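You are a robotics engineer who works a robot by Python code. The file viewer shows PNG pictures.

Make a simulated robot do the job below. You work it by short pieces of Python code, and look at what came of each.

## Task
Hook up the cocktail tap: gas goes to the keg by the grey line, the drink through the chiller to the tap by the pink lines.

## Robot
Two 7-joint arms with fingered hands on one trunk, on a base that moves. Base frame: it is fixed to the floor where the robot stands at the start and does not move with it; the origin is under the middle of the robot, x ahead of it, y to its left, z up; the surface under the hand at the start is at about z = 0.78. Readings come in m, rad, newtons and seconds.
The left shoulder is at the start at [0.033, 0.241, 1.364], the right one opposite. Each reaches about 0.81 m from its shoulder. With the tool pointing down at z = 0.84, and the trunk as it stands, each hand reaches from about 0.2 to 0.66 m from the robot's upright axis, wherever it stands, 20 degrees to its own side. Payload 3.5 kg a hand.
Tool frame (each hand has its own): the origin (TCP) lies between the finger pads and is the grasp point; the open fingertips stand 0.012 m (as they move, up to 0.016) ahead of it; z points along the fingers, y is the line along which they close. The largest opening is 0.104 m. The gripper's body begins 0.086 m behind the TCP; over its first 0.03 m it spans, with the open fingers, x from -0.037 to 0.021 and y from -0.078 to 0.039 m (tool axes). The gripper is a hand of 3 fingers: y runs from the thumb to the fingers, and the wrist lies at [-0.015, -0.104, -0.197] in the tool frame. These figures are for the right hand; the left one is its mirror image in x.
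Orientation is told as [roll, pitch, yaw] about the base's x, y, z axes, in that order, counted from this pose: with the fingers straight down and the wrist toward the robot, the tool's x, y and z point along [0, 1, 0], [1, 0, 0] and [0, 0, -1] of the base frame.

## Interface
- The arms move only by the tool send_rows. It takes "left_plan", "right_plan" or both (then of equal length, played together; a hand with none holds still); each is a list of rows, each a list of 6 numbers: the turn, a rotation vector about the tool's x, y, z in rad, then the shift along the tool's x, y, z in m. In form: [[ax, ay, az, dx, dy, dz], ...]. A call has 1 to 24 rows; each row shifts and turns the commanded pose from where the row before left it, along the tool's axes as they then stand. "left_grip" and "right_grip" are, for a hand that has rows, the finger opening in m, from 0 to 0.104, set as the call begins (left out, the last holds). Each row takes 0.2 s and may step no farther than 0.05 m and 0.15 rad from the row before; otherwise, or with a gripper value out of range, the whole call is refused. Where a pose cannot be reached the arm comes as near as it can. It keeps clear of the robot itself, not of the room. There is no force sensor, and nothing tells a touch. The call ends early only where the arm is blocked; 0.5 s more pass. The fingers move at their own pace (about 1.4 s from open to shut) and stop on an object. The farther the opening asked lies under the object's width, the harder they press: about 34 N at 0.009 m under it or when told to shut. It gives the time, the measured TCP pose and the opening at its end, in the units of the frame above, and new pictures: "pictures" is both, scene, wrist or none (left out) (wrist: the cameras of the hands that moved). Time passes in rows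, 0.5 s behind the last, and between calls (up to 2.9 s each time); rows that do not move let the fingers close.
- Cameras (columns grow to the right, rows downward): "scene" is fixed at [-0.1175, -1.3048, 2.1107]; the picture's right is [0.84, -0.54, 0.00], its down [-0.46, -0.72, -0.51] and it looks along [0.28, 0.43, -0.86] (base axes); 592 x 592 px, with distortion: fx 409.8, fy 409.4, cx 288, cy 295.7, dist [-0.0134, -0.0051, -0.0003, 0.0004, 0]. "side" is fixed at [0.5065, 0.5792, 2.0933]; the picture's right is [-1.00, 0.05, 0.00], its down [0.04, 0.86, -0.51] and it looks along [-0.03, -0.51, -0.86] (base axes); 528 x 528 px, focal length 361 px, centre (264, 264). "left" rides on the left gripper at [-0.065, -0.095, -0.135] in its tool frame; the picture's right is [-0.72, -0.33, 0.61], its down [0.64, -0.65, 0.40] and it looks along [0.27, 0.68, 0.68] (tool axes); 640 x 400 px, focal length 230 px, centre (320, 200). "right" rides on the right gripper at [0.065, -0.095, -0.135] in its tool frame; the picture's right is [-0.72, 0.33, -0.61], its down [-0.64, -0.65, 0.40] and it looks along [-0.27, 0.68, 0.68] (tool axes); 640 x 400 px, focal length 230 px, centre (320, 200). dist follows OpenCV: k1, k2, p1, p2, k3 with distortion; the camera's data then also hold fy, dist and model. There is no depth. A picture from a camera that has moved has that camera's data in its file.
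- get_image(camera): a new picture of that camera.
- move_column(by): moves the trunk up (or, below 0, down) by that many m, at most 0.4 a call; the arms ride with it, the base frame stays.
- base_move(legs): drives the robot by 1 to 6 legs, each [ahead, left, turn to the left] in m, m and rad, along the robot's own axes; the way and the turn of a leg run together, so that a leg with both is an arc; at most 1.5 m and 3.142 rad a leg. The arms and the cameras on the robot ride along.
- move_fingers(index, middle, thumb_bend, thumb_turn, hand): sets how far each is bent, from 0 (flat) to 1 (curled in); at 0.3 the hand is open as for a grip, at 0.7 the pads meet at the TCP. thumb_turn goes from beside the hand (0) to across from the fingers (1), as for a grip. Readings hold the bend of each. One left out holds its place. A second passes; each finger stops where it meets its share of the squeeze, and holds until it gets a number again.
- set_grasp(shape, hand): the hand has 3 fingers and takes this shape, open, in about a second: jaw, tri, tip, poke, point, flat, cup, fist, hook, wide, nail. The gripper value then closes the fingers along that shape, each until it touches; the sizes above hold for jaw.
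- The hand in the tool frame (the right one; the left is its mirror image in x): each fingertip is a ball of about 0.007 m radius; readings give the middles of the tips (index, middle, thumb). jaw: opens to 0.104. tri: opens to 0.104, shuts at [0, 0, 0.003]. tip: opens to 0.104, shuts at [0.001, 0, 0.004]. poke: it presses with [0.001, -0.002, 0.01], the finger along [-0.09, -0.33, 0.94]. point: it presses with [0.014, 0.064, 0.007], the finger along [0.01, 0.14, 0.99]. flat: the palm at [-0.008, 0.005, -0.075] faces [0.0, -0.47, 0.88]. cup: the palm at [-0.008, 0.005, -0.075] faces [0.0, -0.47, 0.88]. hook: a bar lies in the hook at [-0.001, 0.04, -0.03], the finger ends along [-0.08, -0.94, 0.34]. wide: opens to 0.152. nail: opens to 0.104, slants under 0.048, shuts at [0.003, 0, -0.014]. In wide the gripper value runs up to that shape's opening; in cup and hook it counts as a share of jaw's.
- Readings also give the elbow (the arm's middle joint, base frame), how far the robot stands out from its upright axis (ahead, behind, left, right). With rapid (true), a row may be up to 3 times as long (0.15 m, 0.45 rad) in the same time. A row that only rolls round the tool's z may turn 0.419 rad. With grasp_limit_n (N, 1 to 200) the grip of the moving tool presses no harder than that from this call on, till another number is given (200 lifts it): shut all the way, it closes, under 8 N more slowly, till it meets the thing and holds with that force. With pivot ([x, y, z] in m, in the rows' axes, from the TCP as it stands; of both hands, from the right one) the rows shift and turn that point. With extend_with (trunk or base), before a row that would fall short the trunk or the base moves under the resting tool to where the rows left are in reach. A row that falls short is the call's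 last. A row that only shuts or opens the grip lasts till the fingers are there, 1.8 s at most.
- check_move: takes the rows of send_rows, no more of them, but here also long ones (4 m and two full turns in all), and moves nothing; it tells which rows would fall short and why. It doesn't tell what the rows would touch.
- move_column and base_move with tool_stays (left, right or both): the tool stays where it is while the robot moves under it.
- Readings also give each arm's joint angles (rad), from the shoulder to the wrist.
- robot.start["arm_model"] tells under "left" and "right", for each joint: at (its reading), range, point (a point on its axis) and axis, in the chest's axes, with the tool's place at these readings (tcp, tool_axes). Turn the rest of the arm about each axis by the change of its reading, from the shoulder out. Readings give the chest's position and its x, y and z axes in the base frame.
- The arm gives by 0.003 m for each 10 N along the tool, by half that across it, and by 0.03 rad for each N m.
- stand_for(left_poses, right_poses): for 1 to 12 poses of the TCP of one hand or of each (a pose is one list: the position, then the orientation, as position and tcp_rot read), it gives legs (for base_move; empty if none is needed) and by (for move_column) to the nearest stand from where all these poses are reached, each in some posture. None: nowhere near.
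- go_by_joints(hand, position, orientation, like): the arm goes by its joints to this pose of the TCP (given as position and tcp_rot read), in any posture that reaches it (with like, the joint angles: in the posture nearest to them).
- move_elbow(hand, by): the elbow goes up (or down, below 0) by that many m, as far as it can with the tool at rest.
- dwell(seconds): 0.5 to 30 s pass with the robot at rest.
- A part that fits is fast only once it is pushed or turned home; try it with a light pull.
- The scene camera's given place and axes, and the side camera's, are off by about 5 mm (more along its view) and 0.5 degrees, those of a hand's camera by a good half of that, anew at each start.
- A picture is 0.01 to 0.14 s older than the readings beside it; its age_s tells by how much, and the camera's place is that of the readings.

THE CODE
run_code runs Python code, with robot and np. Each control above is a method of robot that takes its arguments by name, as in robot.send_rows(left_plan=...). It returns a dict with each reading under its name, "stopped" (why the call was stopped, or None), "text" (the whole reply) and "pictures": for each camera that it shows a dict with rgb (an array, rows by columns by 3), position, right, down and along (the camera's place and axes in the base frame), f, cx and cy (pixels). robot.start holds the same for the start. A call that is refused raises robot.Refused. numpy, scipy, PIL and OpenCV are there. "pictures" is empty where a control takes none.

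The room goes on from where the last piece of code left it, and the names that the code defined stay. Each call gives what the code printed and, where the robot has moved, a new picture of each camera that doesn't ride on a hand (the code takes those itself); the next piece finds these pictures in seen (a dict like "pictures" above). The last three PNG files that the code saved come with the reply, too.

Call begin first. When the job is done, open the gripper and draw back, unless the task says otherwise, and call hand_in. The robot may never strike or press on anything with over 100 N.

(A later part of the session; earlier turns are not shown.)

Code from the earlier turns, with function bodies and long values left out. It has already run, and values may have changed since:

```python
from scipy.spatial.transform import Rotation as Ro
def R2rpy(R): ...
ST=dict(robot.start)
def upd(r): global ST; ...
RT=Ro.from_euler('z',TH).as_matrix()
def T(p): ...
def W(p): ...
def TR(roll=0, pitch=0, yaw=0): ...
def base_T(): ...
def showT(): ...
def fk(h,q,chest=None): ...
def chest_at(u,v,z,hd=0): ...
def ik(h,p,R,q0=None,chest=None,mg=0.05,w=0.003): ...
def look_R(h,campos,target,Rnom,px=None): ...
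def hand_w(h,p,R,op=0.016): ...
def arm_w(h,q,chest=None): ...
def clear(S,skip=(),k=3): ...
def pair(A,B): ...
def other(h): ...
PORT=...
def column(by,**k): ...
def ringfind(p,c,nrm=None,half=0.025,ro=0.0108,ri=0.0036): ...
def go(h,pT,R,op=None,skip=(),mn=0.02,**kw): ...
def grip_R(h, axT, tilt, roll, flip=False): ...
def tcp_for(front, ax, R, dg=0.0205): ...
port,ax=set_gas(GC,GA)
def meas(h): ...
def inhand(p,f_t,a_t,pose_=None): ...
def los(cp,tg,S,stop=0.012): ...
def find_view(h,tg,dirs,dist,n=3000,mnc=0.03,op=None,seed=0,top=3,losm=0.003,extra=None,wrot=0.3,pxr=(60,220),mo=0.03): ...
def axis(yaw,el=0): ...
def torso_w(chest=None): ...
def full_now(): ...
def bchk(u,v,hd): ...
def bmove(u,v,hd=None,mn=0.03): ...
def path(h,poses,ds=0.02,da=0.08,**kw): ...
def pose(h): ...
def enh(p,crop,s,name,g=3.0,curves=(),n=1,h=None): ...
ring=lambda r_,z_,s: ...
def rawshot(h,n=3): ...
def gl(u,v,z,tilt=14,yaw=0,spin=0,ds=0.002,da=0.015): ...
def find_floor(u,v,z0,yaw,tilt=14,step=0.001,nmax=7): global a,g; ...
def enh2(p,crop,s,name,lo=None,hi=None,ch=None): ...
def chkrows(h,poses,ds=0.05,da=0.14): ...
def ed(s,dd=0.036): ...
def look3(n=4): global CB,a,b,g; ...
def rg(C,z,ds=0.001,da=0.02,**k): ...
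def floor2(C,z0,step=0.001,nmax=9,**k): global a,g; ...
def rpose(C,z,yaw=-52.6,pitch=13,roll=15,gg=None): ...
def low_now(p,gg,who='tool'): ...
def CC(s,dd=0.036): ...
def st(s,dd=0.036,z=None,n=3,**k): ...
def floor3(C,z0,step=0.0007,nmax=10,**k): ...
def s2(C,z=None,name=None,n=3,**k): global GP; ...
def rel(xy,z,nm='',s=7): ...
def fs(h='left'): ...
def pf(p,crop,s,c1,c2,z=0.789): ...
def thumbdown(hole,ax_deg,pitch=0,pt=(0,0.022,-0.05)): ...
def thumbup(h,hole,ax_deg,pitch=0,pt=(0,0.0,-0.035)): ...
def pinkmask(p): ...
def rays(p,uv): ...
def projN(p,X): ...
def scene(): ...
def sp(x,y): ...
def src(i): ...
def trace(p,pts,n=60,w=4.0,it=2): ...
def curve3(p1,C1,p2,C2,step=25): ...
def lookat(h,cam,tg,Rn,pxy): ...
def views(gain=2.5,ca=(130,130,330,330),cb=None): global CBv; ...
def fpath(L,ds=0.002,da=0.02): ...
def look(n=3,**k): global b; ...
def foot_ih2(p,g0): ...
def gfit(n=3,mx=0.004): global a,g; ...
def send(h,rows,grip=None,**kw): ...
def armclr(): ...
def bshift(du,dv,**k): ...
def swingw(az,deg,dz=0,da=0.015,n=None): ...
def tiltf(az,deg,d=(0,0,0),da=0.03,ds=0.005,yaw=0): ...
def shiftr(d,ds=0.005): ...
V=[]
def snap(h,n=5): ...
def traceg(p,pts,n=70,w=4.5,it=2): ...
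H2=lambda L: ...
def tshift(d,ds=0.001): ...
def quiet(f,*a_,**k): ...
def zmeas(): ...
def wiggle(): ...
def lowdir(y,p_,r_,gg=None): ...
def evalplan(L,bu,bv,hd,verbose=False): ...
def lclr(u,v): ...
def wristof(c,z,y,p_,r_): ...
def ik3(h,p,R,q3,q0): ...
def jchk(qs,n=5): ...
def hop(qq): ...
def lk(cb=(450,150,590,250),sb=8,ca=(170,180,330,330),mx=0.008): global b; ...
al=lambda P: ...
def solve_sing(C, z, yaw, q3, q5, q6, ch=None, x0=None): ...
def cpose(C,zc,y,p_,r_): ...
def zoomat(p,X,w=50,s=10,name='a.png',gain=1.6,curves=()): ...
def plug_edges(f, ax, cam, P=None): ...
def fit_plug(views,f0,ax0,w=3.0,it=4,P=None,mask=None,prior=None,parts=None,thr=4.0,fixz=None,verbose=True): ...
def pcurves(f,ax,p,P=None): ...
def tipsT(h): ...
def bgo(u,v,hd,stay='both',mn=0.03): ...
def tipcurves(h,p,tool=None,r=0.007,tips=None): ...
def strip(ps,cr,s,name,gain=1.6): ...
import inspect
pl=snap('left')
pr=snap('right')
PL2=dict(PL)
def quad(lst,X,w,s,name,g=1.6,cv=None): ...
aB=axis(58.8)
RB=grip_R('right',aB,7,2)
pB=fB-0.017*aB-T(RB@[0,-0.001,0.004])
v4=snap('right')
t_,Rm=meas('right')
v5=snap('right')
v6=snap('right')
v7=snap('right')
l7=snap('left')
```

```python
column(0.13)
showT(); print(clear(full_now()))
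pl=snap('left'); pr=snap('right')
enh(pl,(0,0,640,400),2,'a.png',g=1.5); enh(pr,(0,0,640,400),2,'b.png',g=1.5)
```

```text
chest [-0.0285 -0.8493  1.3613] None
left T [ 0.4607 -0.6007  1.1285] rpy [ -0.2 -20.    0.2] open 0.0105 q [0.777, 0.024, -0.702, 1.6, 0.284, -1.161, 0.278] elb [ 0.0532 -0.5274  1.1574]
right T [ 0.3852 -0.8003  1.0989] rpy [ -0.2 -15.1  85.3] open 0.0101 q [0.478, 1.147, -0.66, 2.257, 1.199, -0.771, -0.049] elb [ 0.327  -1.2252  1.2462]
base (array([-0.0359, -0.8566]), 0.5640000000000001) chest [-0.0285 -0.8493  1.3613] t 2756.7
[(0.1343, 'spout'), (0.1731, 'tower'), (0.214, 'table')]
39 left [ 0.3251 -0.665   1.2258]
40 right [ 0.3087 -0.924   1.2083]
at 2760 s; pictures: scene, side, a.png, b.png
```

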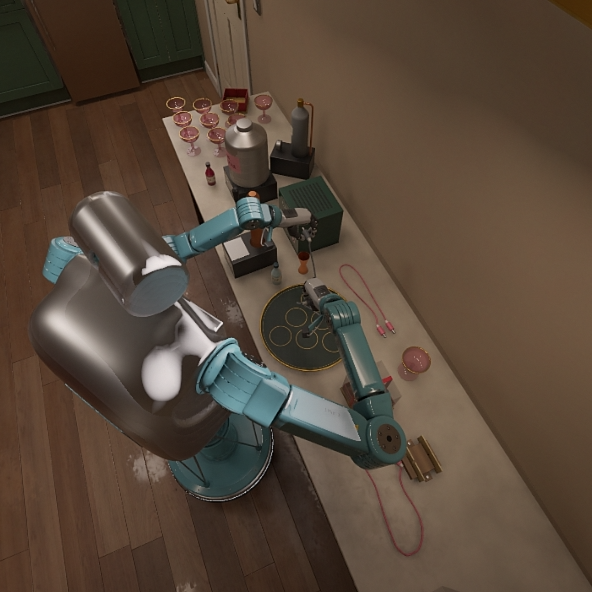

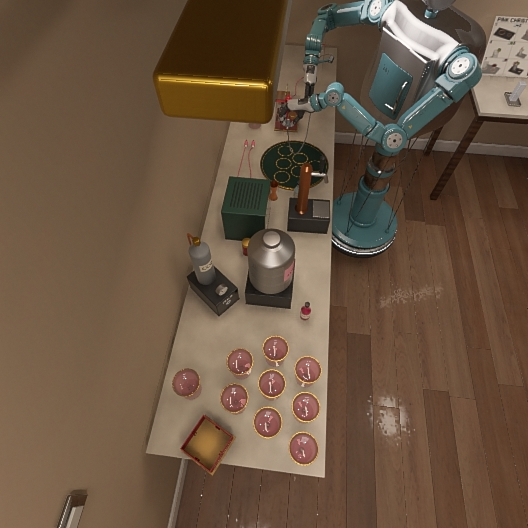

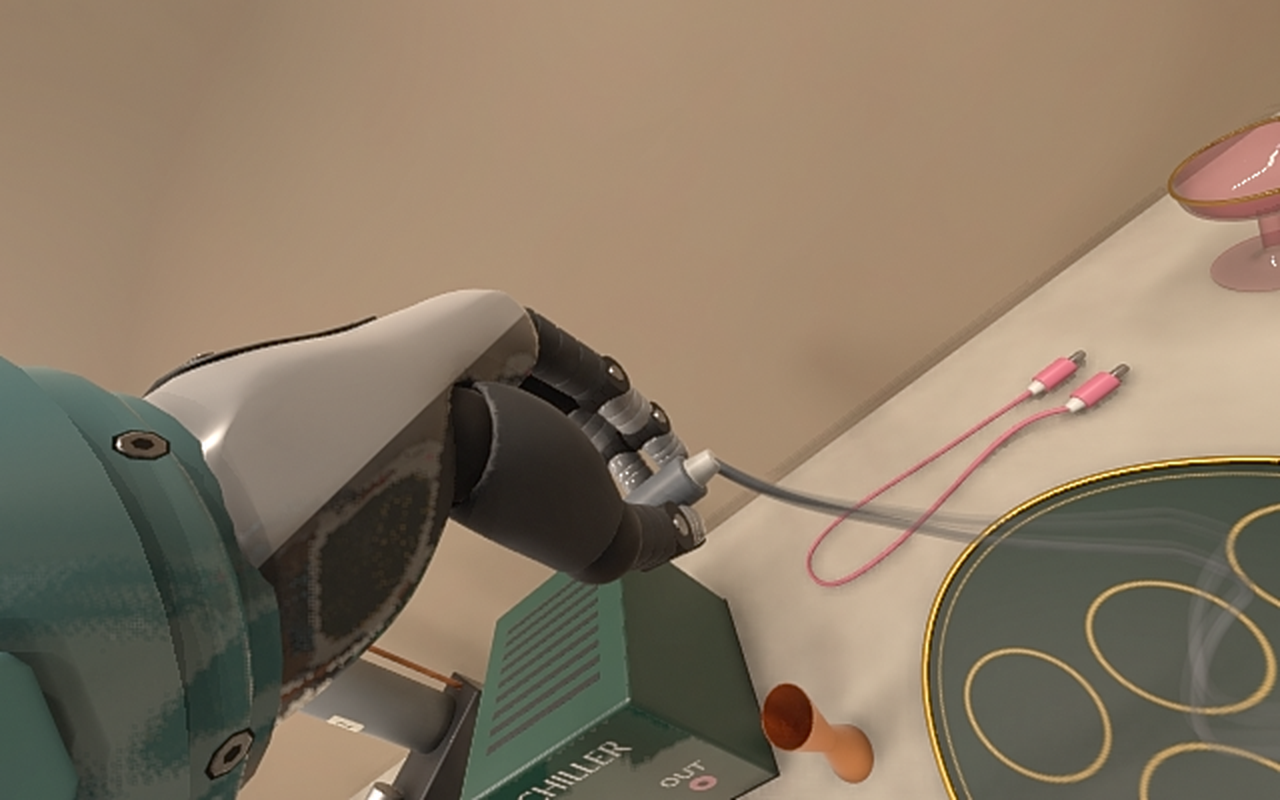

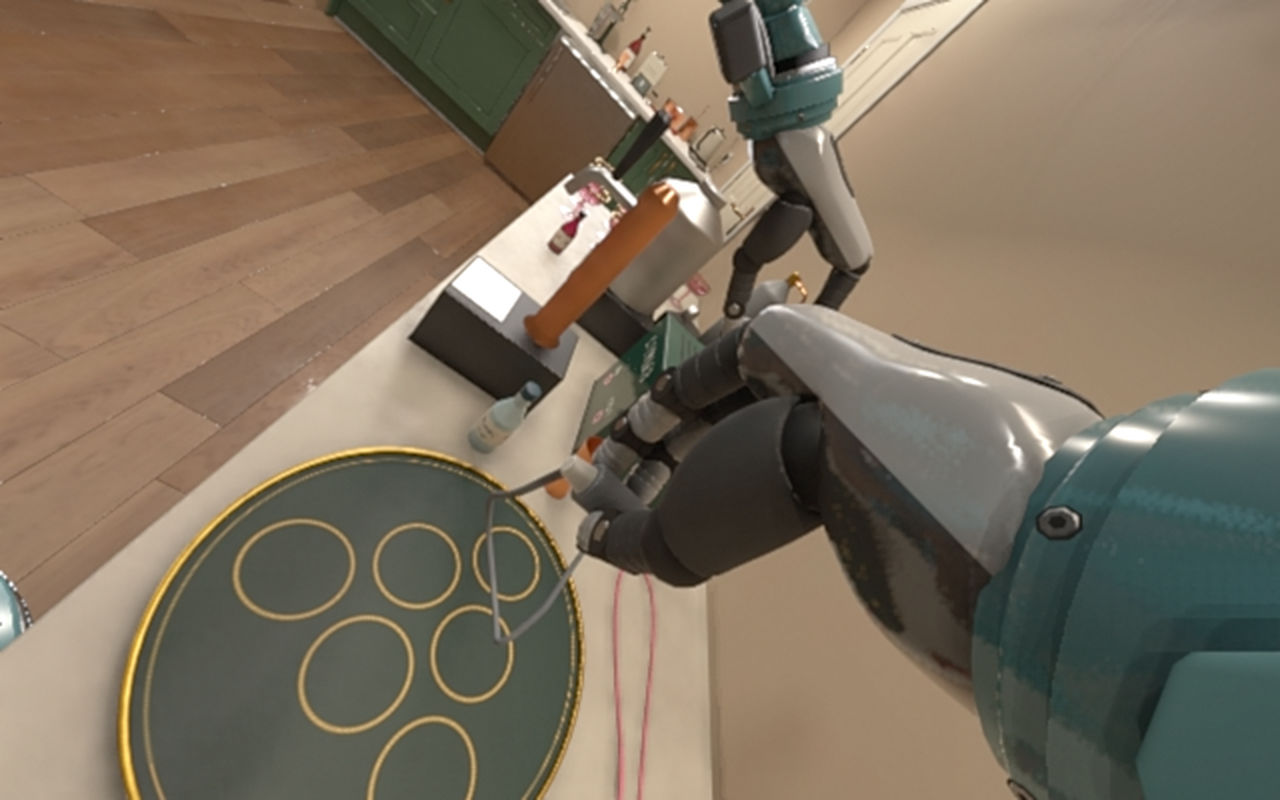

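```python
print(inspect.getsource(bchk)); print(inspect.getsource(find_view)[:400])
bmove(-0.40,-0.80)
fs('left'); fs('right')
Pk=PORT['kgas']
for rl in (15,25):
  Rk=grip_R('right',axis(0),7,rl); pk=tcp_for(Pk,axis(0),Rk,0.0155)
  for u,v,hd,cz in ((-0.08,0.0,0,1.25),(-0.08,0.05,0,1.25),(-0.12,0.0,0,1.25),(-0.08,-0.05,10,1.25),(-0.08,-0.1,15,1.25),(-0.08,0.0,0,1.2),(-0.12,-0.05,10,1.2)):
    ch=chest_at(u,v,cz,hd); q,e=ik('right',W(pk),Rk,np.array(ST['right_joint angles']),ch,mg=0.1)
    print(rl,u,v,hd,cz,q.round(2),round(e,4),clear(arm_w('right',q,ch))[0])
```

```text
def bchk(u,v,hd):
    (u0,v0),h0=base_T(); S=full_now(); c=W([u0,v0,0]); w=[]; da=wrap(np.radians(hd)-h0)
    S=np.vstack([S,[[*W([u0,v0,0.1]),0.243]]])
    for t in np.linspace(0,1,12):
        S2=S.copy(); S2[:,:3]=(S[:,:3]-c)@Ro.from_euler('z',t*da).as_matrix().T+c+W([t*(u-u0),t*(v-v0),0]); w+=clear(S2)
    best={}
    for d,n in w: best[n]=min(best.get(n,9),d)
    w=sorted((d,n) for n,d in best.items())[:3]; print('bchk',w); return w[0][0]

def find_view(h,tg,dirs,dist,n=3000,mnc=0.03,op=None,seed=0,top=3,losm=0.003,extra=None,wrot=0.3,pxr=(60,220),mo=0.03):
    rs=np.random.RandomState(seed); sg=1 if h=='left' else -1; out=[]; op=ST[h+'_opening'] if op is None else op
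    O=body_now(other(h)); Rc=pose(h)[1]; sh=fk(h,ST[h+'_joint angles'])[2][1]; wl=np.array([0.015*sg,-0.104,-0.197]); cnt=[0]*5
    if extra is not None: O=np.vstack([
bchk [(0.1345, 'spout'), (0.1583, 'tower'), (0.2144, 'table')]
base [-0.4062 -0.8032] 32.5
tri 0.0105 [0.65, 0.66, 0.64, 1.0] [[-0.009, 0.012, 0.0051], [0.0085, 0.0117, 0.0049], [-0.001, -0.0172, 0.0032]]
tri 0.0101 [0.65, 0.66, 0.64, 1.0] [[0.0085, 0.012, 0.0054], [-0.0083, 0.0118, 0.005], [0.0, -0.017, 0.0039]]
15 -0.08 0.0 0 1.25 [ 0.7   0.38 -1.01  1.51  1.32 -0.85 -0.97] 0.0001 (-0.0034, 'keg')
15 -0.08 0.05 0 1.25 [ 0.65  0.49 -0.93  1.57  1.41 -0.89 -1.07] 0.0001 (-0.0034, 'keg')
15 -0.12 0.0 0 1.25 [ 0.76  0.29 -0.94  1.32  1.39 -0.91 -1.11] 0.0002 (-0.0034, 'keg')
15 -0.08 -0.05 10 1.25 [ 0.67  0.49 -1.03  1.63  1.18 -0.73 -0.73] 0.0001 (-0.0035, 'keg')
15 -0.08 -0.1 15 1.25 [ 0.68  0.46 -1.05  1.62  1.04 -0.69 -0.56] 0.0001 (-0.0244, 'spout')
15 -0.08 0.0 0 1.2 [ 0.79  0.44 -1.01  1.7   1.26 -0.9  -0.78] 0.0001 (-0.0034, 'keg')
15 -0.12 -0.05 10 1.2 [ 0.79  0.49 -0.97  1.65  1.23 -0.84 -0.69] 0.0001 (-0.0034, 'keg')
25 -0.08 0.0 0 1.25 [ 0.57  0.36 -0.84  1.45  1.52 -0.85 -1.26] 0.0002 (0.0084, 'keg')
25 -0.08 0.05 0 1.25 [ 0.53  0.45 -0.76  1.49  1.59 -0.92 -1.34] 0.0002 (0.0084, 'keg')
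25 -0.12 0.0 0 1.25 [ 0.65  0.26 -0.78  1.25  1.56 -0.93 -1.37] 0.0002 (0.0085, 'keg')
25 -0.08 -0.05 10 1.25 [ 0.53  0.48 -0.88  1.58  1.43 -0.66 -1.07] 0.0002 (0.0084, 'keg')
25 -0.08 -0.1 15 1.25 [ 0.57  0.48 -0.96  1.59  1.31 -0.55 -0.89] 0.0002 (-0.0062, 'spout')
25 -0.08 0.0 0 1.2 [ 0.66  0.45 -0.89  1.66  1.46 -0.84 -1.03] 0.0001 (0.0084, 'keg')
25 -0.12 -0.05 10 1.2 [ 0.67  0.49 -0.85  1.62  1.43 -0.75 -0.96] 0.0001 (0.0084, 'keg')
at 2763 s; pictures: scene, side
```

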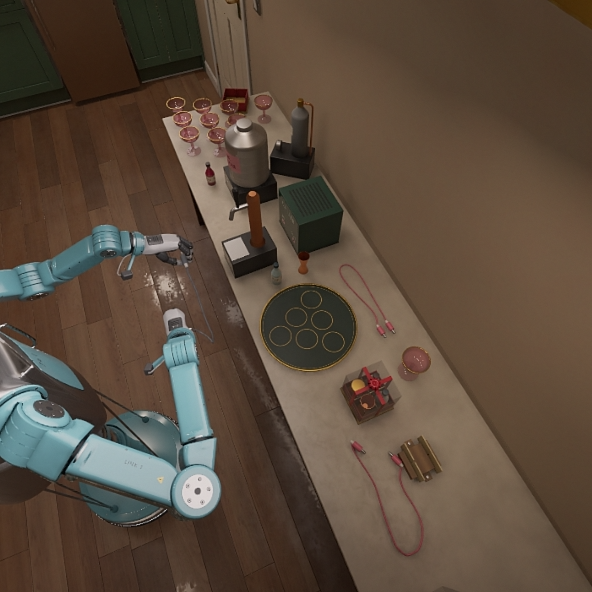

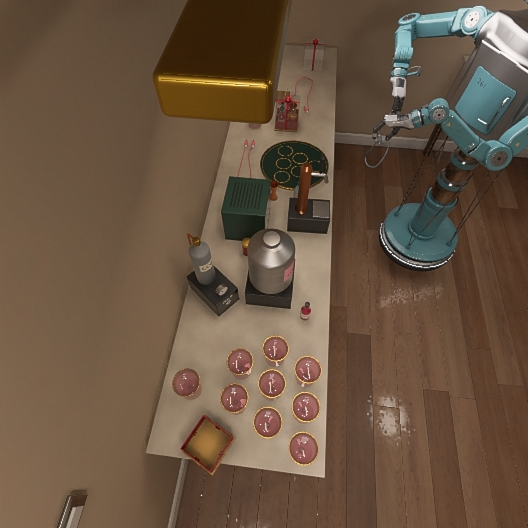

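```python
bmove(-0.42,-0.80,0)
showT()
(u0,v0),_=base_T()
go('left',[u0+0.48,v0+0.08,1.08],TR(0,-15,-45),ds=0.025,da=0.09)
go('right',[u0+0.46,v0-0.12,1.08],TR(0,-20,60),ds=0.025,da=0.09)
bmove(-0.42,0.03,0)
fs('left'); fs('right'); showT()
```

```text
bchk [(0.1967, 'spout'), (0.2271, 't2'), (0.2655, 'tower')]
bchk [(0.2252, 't2'), (0.3376, 'gift'), (0.3413, 'table')]
base [-0.4222 -0.8019] -1.1
left T [ 0.1386 -0.8614  1.1297] rpy [ -0.2 -20.2 -33.1] open 0.0104 q [0.777, 0.024, -0.702, 1.599, 0.284, -1.159, 0.278] elb [-0.1637 -0.5756  1.1541]
right T [-0.034  -0.9853  1.0982] rpy [ -0.2 -15.   52. ] open 0.0101 q [0.478, 1.145, -0.66, 2.257, 1.199, -0.771, -0.049] elb [-0.318  -1.3088  1.2461]
base (array([-0.4222, -0.8019]), -0.01899999999999999) chest [-0.4055 -0.8012  1.3617] t 2767.8
sim left ikerr 0.0000 [(0.3243, 'a:spout'), (0.3243, 'h:tray'), (0.3244, 'h:table'), (0.3295, 'h:spout')] other 0.133 q [ 0.52  0.5  -0.56  1.99  0.74 -1.15  0.02]
left T [ 0.056  -0.7208  1.0813] err mm [-1.8  1.1  1.3] fk [-2.4  1.3  1.1] rot [-3. -6. -1.] open 0.0104
sim right ikerr 0.0000 [(0.3349, 'h:table'), (0.3657, 'h:tray'), (0.3677, 'h:apron'), (0.4316, 'a:table')] other 0.133 q [ 0.67  0.8  -0.78  1.9   1.33 -0.82 -0.39]
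right T [ 0.0366 -0.9175  1.0815] err mm [-1.2  4.4  1.5] fk [-3.3  3.7  0.6] rot [-2.  4.  1.] open 0.0101
bchk [(0.2227, 't2'), (0.3239, 'spout'), (0.3264, 'table')]
bchk [(0.1778, 'spout'), (0.2255, 't2'), (0.2576, 'tower')]
base [-0.4122  0.0154] -1.5
tri 0.0104 [0.65, 0.66, 0.64, 1.0] [[-0.009, 0.012, 0.0051], [0.0086, 0.0126, 0.0039], [-0.001, -0.0172, 0.0032]]
tri 0.0101 [0.65, 0.66, 0.64, 1.0] [[0.0085, 0.012, 0.0054], [-0.0083, 0.0118, 0.005], [0.0, -0.017, 0.0039]]
left T [0.0647 0.0942 1.0812] rpy [  0.  -15.2 -45.4] open 0.0104 q [0.581, 0.571, -0.66, 1.993, 0.763, -1.084, 0.096] elb [-0.2156  0.4029  1.1465]
right T [ 0.0424 -0.1024  1.0812] rpy [  0.  -19.8  59.5] open 0.0101 q [0.667, 0.799, -0.778, 1.911, 1.309, -0.822, -0.36] elb [-0.2435 -0.4267  1.1902]
base (array([-0.4122,  0.0154]), -0.026999999999999996) chest [-0.3995  0.0195  1.3626] t 2777.7
at 2778 s; pictures: scene, side
```

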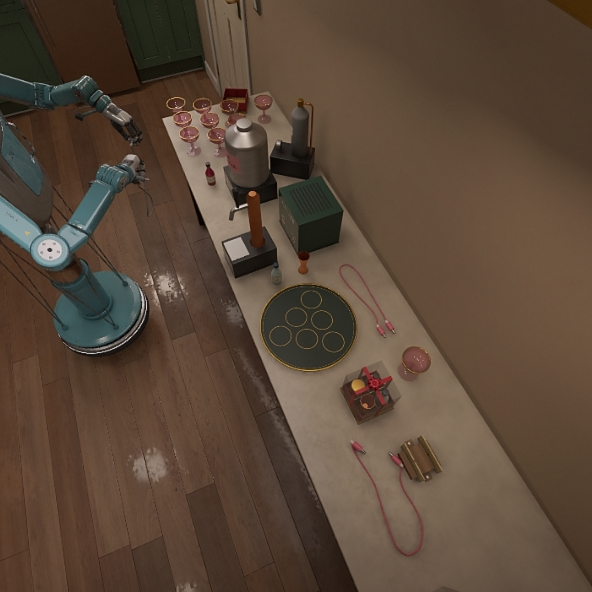

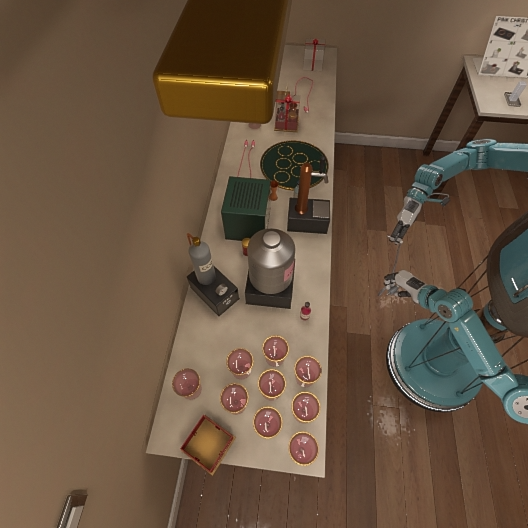

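```python
column(-0.10)
go('left',[0.06,0.14,0.97],TR(0,-15,-45),ds=0.025,da=0.09)
Rk=grip_R('right',axis(0),7,30); print(np.degrees(R2rpy(RT.T@Rk)))
go('right',[0.08,-0.02,0.90],Rk,ds=0.025,da=0.09)
bmove(-0.23,0.02)
bgo(-0.11,0.02,np.degrees(base_T()[1]))
showT()
pl=snap('left'); pr=snap('right')
enh(pl,(0,0,640,400),2,'a.png',g=1.5); enh(pr,(0,0,640,400),2,'b.png',g=1.5)
```

```text
chest [-0.3807  0.0191  1.263 ] None
sim left ikerr 0.0000 [(0.2185, 'h:bottle'), (0.2284, 'h:table'), (0.247, 'h:g2'), (0.296, 'a:g2')] other 0.151 q [ 0.52  0.74 -0.61  2.08  0.84 -1.    0.08]
left T [0.0628 0.139  0.9701] err mm [ 2.8 -1.   0.1] fk [ 3.7  0.3 -0. ] rot [-4. -3.  1.] open 0.0104
[ -7. -30.  90.]
sim right ikerr 0.0001 [(0.1677, 'h:table'), (0.2024, 'h:apron'), (0.2056, 'a:spout'), (0.2062, 'a:tapb')] other 0.109 q [ 0.7   0.37 -0.7   1.28  1.74 -1.05 -1.43]
right T [ 0.08   -0.0207  0.8981] err mm [-0.  -0.7 -1.9] fk [ 1.  -1.8 -1.1] rot [ 2. -1.  4.] open 0.0097
bchk [(0.0688, 'bottle'), (0.094, 'keg'), (0.0982, 'kegb')]
base [-0.2378  0.0257] -1.0
[(0.2098, 'table'), 'left', array([ 0.17,  0.9 , -0.5 ,  2.46,  0.67, -0.97,  0.24]), np.float64(0.0126), (0.1694, 'g2')]
Traceback (most recent call last):
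  File "code536", line 6, in <module>
    bgo(-0.11,0.02,np.degrees(base_T()[1]))
    ~~~^^^^^^^^^^^^^^^^^^^^^^^^^^^^^^^^^^^^
  File "code508", line 7, in bgo
    if e>0.002 or clear(arm_w(h,q,ch))[0][0]<mn: print(out); raise RuntimeError('unsafe')
                                                             ^^^^^^^^^^^^^^^^^^^^^^^^^^^^
RuntimeError: unsafe
at 2786 s; pictures: scene, side
```

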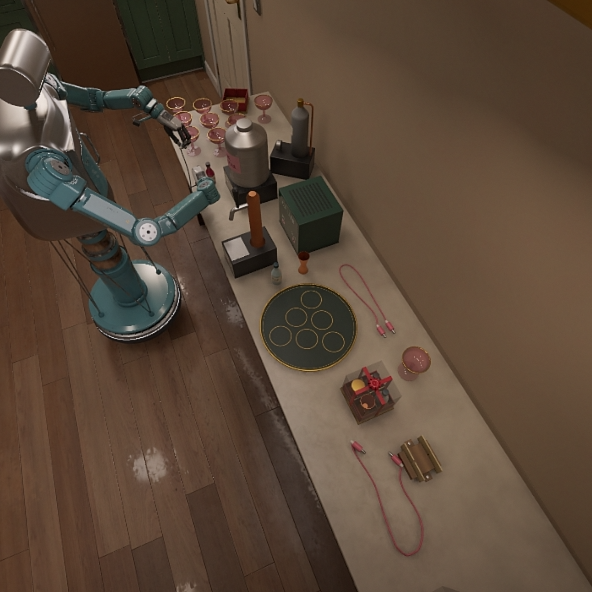

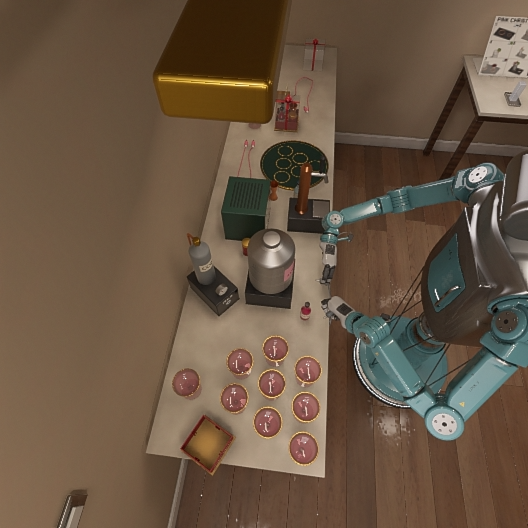

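```python
def obs2(h,ch,tg,box_,O,n=5000,mnc=0.025,mo=0.025,seed=0,pxr=(50,250),q0=None,top=4,Rn0=None,near=None,tgs=(),wd=1.0,op=0.016,wr=0.0):
    rs=np.random.RandomState(seed); sg=1 if h=='left' else -1; wl=np.array([0.015*sg,-0.104,-0.197]); sh=fk(h,[0]*7,ch)[2][1]; out=[]; cnt=[0]*5; Tt=torso_w(ch)
    for i in range(n):
        c=np.array([rs.uniform(*b) for b in box_]); px_=(320+sg*rs.uniform(*pxr),rs.uniform(50,350))
        Rn=TR(rs.uniform(-50,50),rs.uniform(-60,15),-sg*rs.uniform(-30,120))
        p,R=look_R(h,W(c),W(np.array(tg)),Rn,px_); w=p+R@wl
        if not 0.28<np.linalg.norm(w-sh)<0.565: continue
        if near is not None and np.linalg.norm(T(p)-near[0])>near[1]: continue
        cnt[0]+=1; H=hand_w(h,p,R,op)
        if clear(H)[0][0]<mnc or pair(H,O)<mo: continue
        cnt[1]+=1
        if min(los(W(c),W(np.array(t)),O,stop=0.004 if k else 0.012) for k,t in enumerate([tg]+list(tgs)))<0.0005: continue
        cnt[2]+=1
        out.append((wd*np.linalg.norm(c-tg)+(wr*np.linalg.norm(Ro.from_matrix(Rn0.T@R).as_rotvec()) if Rn0 is not None else 0),p,R,c,px_))
    out.sort(key=lambda x:x[0]); res=[]
    for d,p,R,c,px_ in out[:100]:
        q,e=ik(h,p,R,ST[h+'_joint angles'] if q0 is None else q0,ch,mg=0.12)
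        if e>0.001: continue
        A=arm_w(h,q,ch); cnt[3]+=1
        if clear(A)[0][0]<mnc or pair(A,O)<mo or pair(hand_w(h,p,R),Tt)<0.03: continue
        res.append((T(p),R,q)); print(round(np.linalg.norm(c-tg),3),'cam',c.round(3),'tcp',T(p),np.degrees(R2rpy(RT.T@R)).round(0),np.round(px_),q.round(2),clear(np.vstack([A,hand_w(h,p,R,op)]))[0])
        if len(res)>=top: break
    print(cnt); return res
ch=chest_at(-0.09,0.03,1.26,-1)
pk=tcp_for(Pk-[0.02,0,0],axis(0),Rk,0.0155); q,e=ik('right',W(pk),Rk,np.array(ST['right_joint angles']),ch); print(q,e)
O=np.vstack([hand_w('right',W(pk),Rk,0.016),arm_w('right',q,ch)])
tg=Pk-[0.008,0,0]
print('high'); r1=obs2('left',ch,tg,[(0.33,0.42),(0.05,0.22),(0.95,1.08)],O)
print('low'); r2=obs2('left',ch,tg,[(0.33,0.42),(0.12,0.3),(0.86,0.96)],O)
```

```text
[ 0.5129  0.4005 -0.7971  1.4009  1.7208 -0.8711 -1.4884] 2.298720486598715e-05
high
0.162 cam [0.345 0.114 0.961] tcp [0.4692 0.1434 0.8383] [ 14.   4. -34.] [556.  52.] [ 0.74  0.34 -0.87  1.45  0.39 -1.13  0.13] (0.0333, 'keg')
0.165 cam [0.357 0.065 0.989] tcp [0.4038 0.1587 0.8458] [14. 22. -1.] [541. 120.] [ 0.79  0.25 -0.89  1.44  0.35 -1.67  0.64] (0.0316, 'keg')
0.172 cam [0.357 0.085 0.989] tcp [0.4276 0.1389 0.8351] [-10.   6.  10.] [566. 273.] [ 0.5   0.27 -0.62  1.63  0.16 -1.33  0.9 ] (0.0328, 'g1')
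0.172 cam [0.369 0.102 0.982] tcp [0.4668 0.1361 0.838 ] [  6.  11. -29.] [569. 117.] [ 0.82  0.29 -0.86  1.31  0.53 -1.22  0.18] (0.0319, 'kegb')
[4330, 660, 591, 4, 0]
low
0.183 cam [0.333 0.16  0.946] tcp [0.4845 0.1255 0.8593] [  7. -20. -44.] [567. 102.] [ 0.6   0.47 -0.76  1.5   0.7  -0.6  -0.17] (0.0334, 'kegb')
0.183 cam [0.344 0.158 0.951] tcp [0.4923 0.1217 0.8608] [ 11. -15. -50.] [561.  79.] [ 0.68  0.45 -0.81  1.46  0.73 -0.67 -0.27] (0.0265, 'kegb')
0.197 cam [0.345 0.18  0.947] tcp [0.4887 0.1265 0.8582] [  2. -22. -47.] [562. 113.] [ 0.63  0.47 -0.73  1.39  1.07 -0.58 -0.49] (0.0302, 'g1')
0.216 cam [0.338 0.202 0.947] tcp [0.4844 0.1301 0.8765] [ 25. -14. -71.] [460.  54.] [ 0.71  0.55 -0.87  1.51  1.01 -0.62 -0.77] (0.0269, 'keg')
[2023, 40, 40, 5, 0]
at 2786 s; pictures: none, as the robot has not moved
```

```python
go('left',[0.36,0.165,0.97],TR(0,-15,-40),ds=0.02,da=0.09)
bgo(-0.09,0.03,np.degrees(base_T()[1]))
showT()
pl=snap('left'); pr=snap('right')
enh(pl,(0,0,640,400),2,'a.png',g=1.5); enh(pr,(0,0,640,400),2,'b.png',g=1.5)
```

```text
sim left ikerr 0.0000 [(0.0757, 'h:bottle'), (0.0846, 'h:g1'), (0.0951, 'h:keg'), (0.1108, 'h:g2')] other 0.119 q [ 0.79  0.57 -0.64  1.59  0.95 -0.96 -0.13]
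left T [0.3593 0.1642 0.9702] err mm [-0.7 -0.8  0.2] fk [-0.6 -0.5 -1.2] rot [2. 1. 1.] open 0.0104
[(0.1926, 'table'), 'left', array([ 0.4 ,  0.76, -0.53,  2.23,  0.71, -1.06,  0.2 ]), np.float64(0.0001), (0.1578, 'g2'), 'right', array([ 0.36,  0.68, -0.76,  1.93,  1.62, -0.8 , -1.19]), np.float64(0.0001), (0.0842, 'spout')]
base [-0.0877  0.0298] -1.5 None
left T [0.3604 0.1618 0.9692] rpy [ -0.1 -14.8 -40.2] open 0.0104 q [0.426, 0.787, -0.569, 2.211, 0.716, -1.025, 0.23] elb [0.0735 0.4672 1.0562]
right T [ 0.2611 -0.0186  0.8973] rpy [ -7. -30.  90.] open 0.0094 q [0.37, 0.688, -0.773, 1.909, 1.646, -0.798, -1.208] elb [ 0.0405 -0.3898  1.0302]
base (array([-0.0877,  0.0298]), -0.026999999999999996) chest [-0.0559  0.0284  1.2617] t 2791.4
41 left [0.2239 0.1962 1.0778]
42 right [ 0.1776 -0.1675  0.9637]
at 2792 s; pictures: scene, side, a.png, b.png
```

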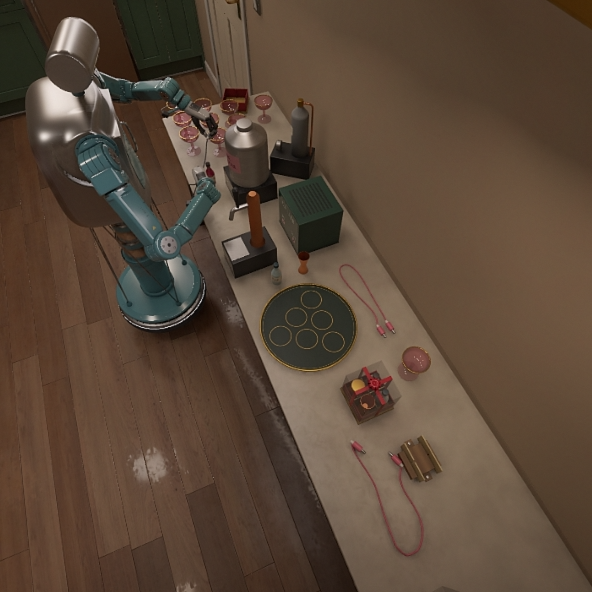

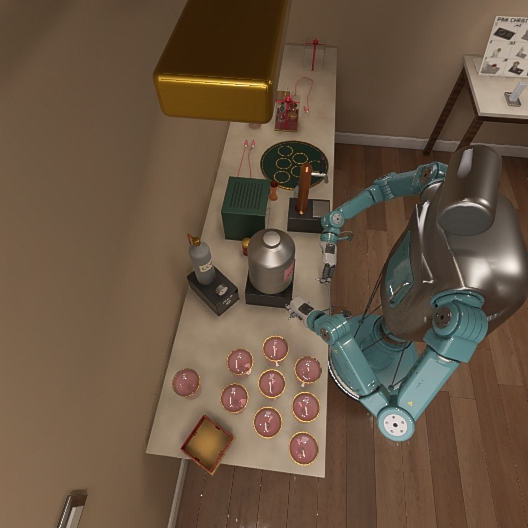

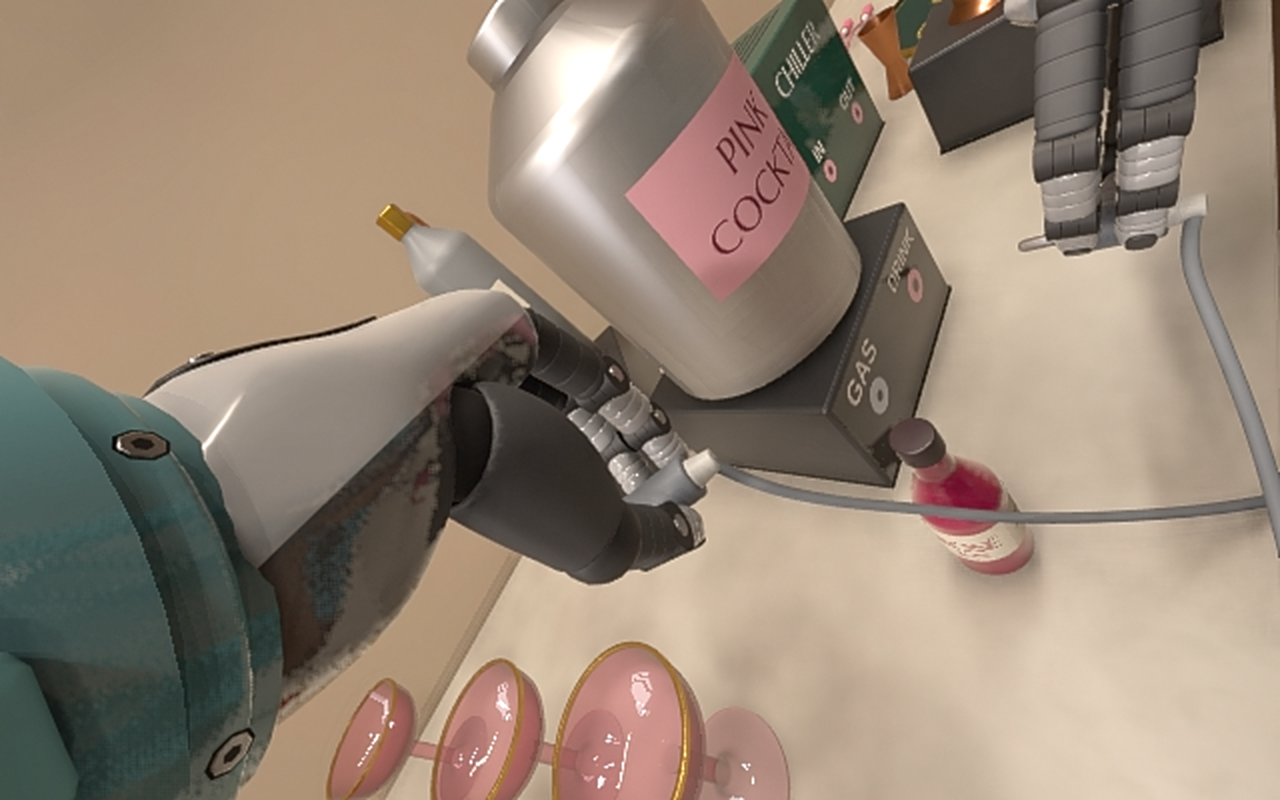

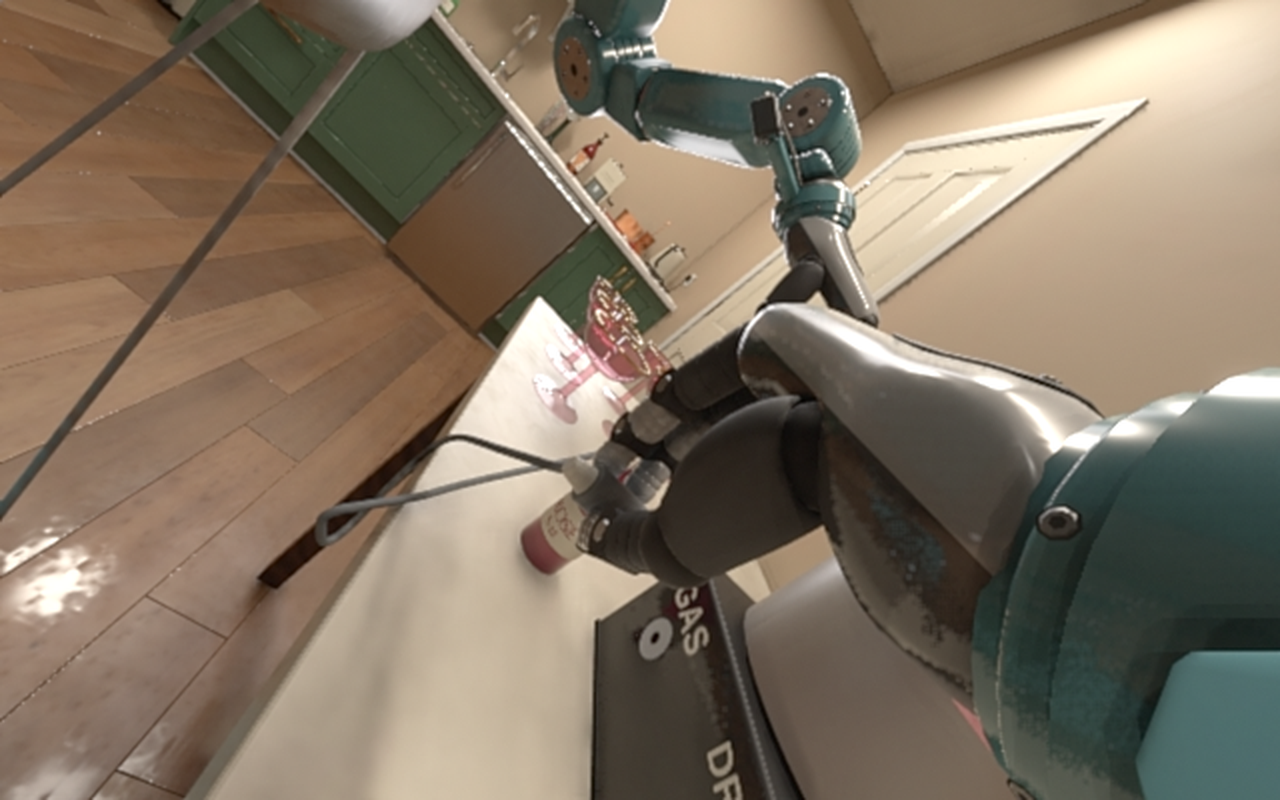

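```python
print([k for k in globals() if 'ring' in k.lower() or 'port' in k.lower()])
cal=[]
def pairshot(obs_h):
    p=snap(obs_h); o=rawshot(other(obs_h),5); t2,R2=pose(other(obs_h)); t3,R3,_,_=fk(other(obs_h),ST[other(obs_h)+'_joint angles']); t,R=o['tc']
    p['held']=((t*2+t2*2+t3)/5,Ro.from_matrix([R,R2,R3]).mean().as_matrix()); p['own']=o; return p
go('right',[0.285,0.05,0.965],grip_R('right',axis(10),7,25),ds=0.02,da=0.09)
cal.append(pairshot('left'))
go('right',[0.285,0.05,0.975],grip_R('right',axis(10),7,75),ds=0.02,da=0.09)
cal.append(pairshot('left'))
fBt=np.array([-0.0155,-0.0025,0.006]); aBt=np.array([-np.cos(0.12),0,np.sin(0.12)])
ims=[]
for i,p in enumerate(cal):
    f,a=inhand(p,fBt,aBt,p['held']); zoomat(p,f-0.01*a,50,8,'ab'[i]+'.png',1.3,pcurves(f,a,p,PL2))
```

```text
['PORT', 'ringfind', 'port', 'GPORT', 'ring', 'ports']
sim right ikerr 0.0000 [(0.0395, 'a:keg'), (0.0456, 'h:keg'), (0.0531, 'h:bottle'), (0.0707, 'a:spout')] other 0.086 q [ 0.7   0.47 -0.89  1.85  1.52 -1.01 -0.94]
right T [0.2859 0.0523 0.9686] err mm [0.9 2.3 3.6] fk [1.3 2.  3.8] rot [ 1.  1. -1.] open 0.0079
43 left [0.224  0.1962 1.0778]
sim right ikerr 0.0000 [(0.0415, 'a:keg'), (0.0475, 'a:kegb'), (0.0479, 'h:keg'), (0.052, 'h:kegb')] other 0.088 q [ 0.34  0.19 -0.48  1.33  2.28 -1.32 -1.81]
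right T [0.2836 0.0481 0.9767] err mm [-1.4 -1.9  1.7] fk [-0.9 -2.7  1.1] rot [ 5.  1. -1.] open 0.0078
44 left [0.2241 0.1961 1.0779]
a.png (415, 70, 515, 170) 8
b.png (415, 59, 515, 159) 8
at 2797 s; pictures: scene, side, a.png, b.png
```

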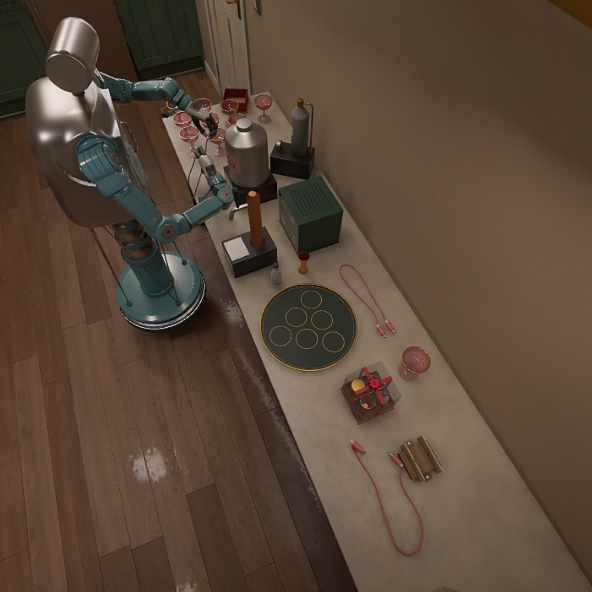

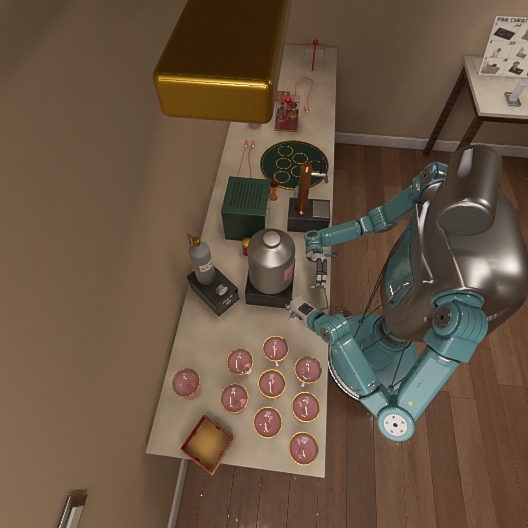

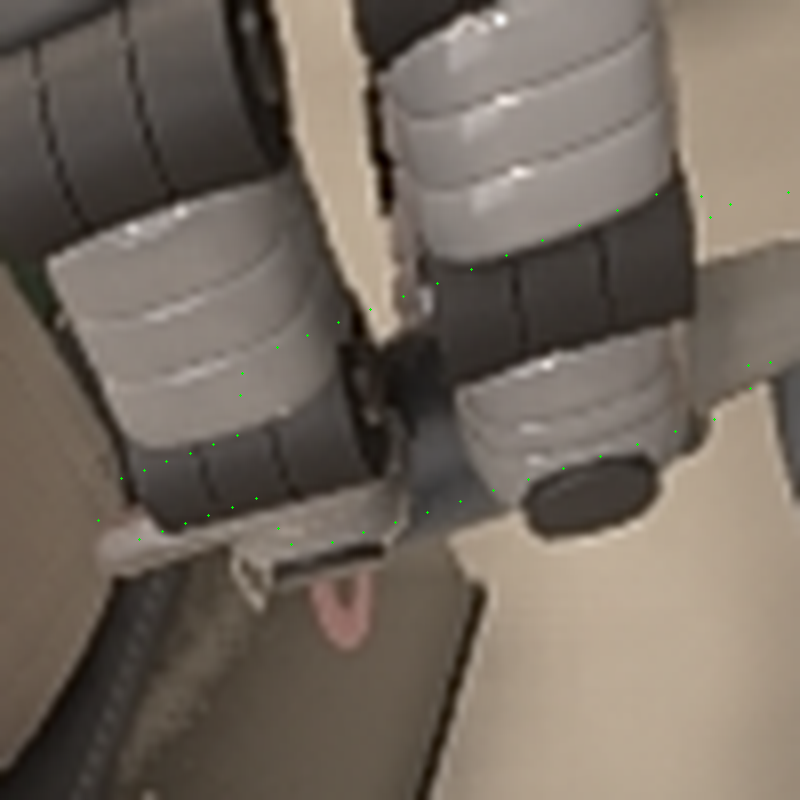

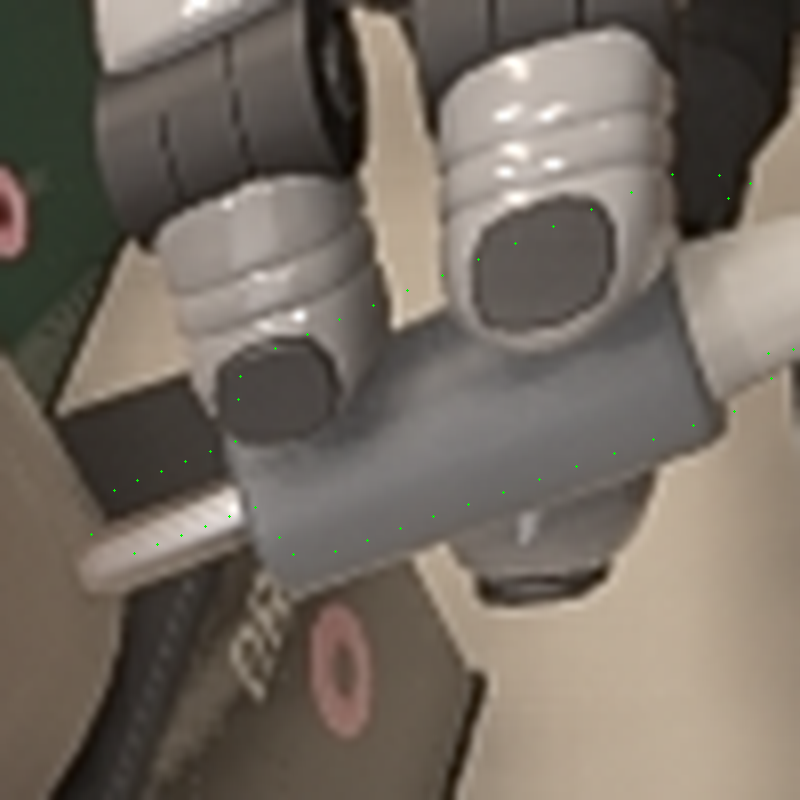

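```python
strip([V[37],V[42],cal[0]['own'],cal[1]['own']],(272,206,352,286),7,'a.png'); fs('right'); fs('left')
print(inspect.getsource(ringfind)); print(ring, port)
```

```text
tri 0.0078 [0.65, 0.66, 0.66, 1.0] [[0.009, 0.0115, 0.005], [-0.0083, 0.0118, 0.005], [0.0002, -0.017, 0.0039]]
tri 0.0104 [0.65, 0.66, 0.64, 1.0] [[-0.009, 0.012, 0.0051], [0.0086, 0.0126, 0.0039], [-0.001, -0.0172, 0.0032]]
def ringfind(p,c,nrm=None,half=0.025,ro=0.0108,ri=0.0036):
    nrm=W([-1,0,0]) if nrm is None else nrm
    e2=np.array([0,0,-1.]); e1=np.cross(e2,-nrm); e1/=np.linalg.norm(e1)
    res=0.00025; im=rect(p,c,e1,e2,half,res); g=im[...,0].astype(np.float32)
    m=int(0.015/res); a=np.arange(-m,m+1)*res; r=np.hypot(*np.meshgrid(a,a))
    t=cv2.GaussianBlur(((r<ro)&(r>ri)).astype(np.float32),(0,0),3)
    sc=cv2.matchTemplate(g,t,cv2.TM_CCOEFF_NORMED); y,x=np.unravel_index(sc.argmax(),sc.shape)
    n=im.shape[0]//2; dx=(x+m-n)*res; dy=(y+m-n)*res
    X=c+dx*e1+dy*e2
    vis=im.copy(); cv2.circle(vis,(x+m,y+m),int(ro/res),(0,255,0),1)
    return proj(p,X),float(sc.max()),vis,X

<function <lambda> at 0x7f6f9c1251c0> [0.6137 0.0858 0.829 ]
at 2797 s; pictures: a.png
```

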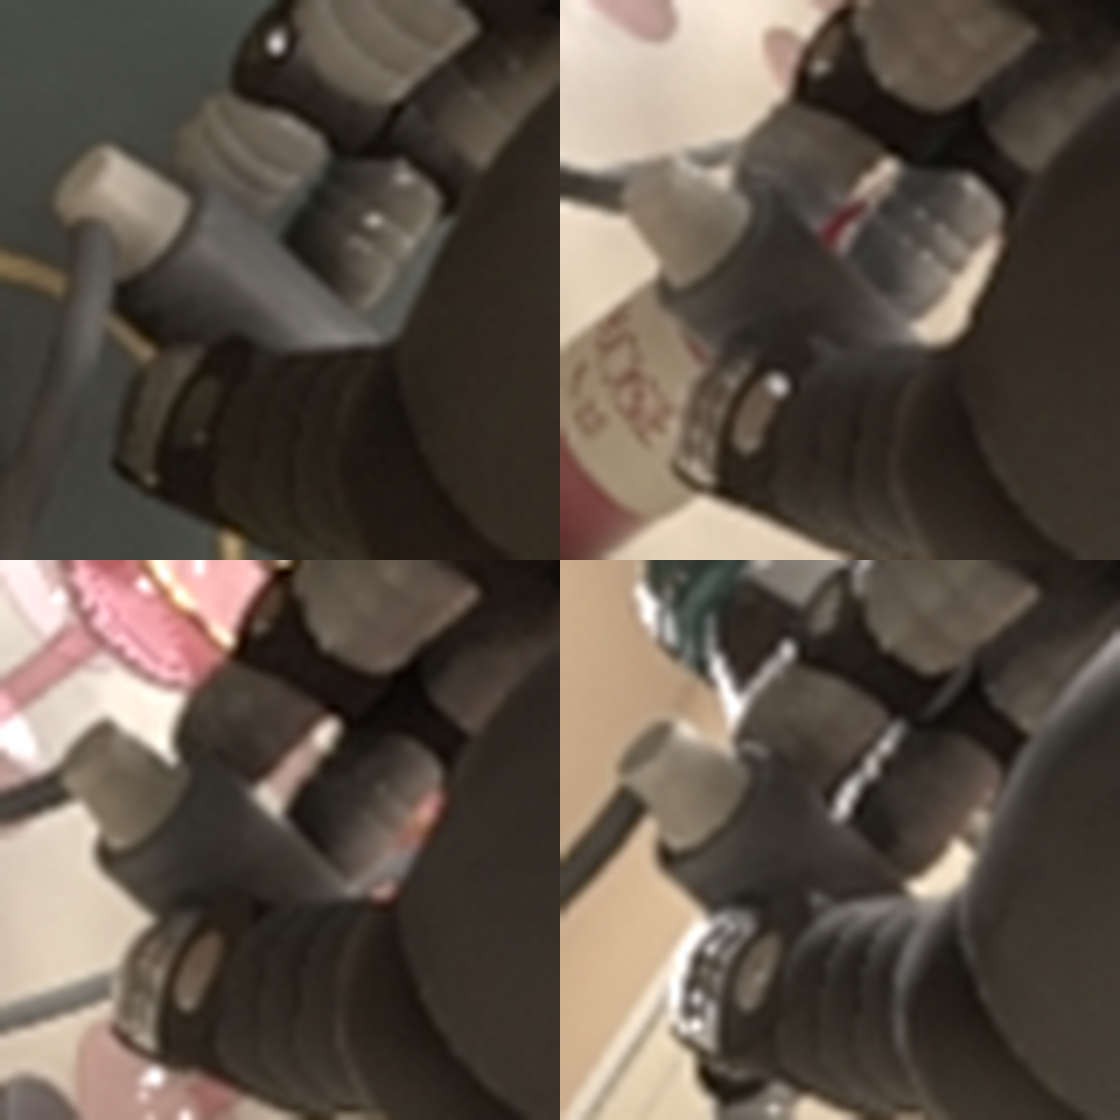

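```python
def toolview(p,held):
    t,R=held; q=dict(p); M=RT@R.T
    q['position']=M@(p['position']-t)
    for k in ('right','down','along'): q[k]=M@np.array(p[k])
    return q
print(cal[1].keys())
tv=[toolview(cal[0],cal[0]['held']),toolview(cal[1],cal[1]['held']),toolview(cal[1]['own'],cal[1]['own']['tc'])]
PL3=dict(PL2); PL3['lb']=0.030; PL3['pin']=0.016
def mk_(vi,X,part):
    if vi==0: return part in('pin',) or (part=='bar' and X[2]<0.009)or part=='front'
    if vi==1: return (part=='bar' and X[2]<0.006 and X[1]>0) 
    return part in('pin','tip','front') or (part=='bar' and (X[0]<-0.004 or (X[2]>0.007 and X[0]<0.006)))
f0=np.array([-0.016,-0.0025,0.009]); a0=np.array([-np.cos(0.14),0,np.sin(0.14)])
fBt,aBt=fit_plug(tv,f0,a0,w=4,P=PL3,mask=mk_,it=5); print(fBt,aBt)
quad(tv,fBt-0.01*aBt,55,6,'a.png',1.4,cv=lambda p:pcurves(fBt,aBt,p,PL3))
for p in (V[41],V[42]):
    c,sc,vis,X=ringfind(p,W(Pk)); print(T(X),sc)
```

```text
dict_keys(['position', 'right', 'down', 'along', 'f', 'cx', 'cy', 'age_s', 'rgb', 'position0', 'right0', 'down0', 'along0', 'h', 'tool', 'oth', 'q', 'tc', 'held', 'own'])
plug front [-0.0169 -0.004   0.0085] yaw -176.5 el 6.4 n 88 mad 0.35
[-0.0169 -0.004   0.0085] [-0.992  -0.0606  0.1109]
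tmp.png (408, 69, 518, 179) 6
tmp.png (408, 59, 518, 169) 6
tmp.png (254, 202, 364, 312) 6
[0.3741 0.0237 0.8292] 0.8878154158592224
[0.3741 0.0242 0.8287] 0.8725674152374268
at 2797 s; pictures: a.png
```

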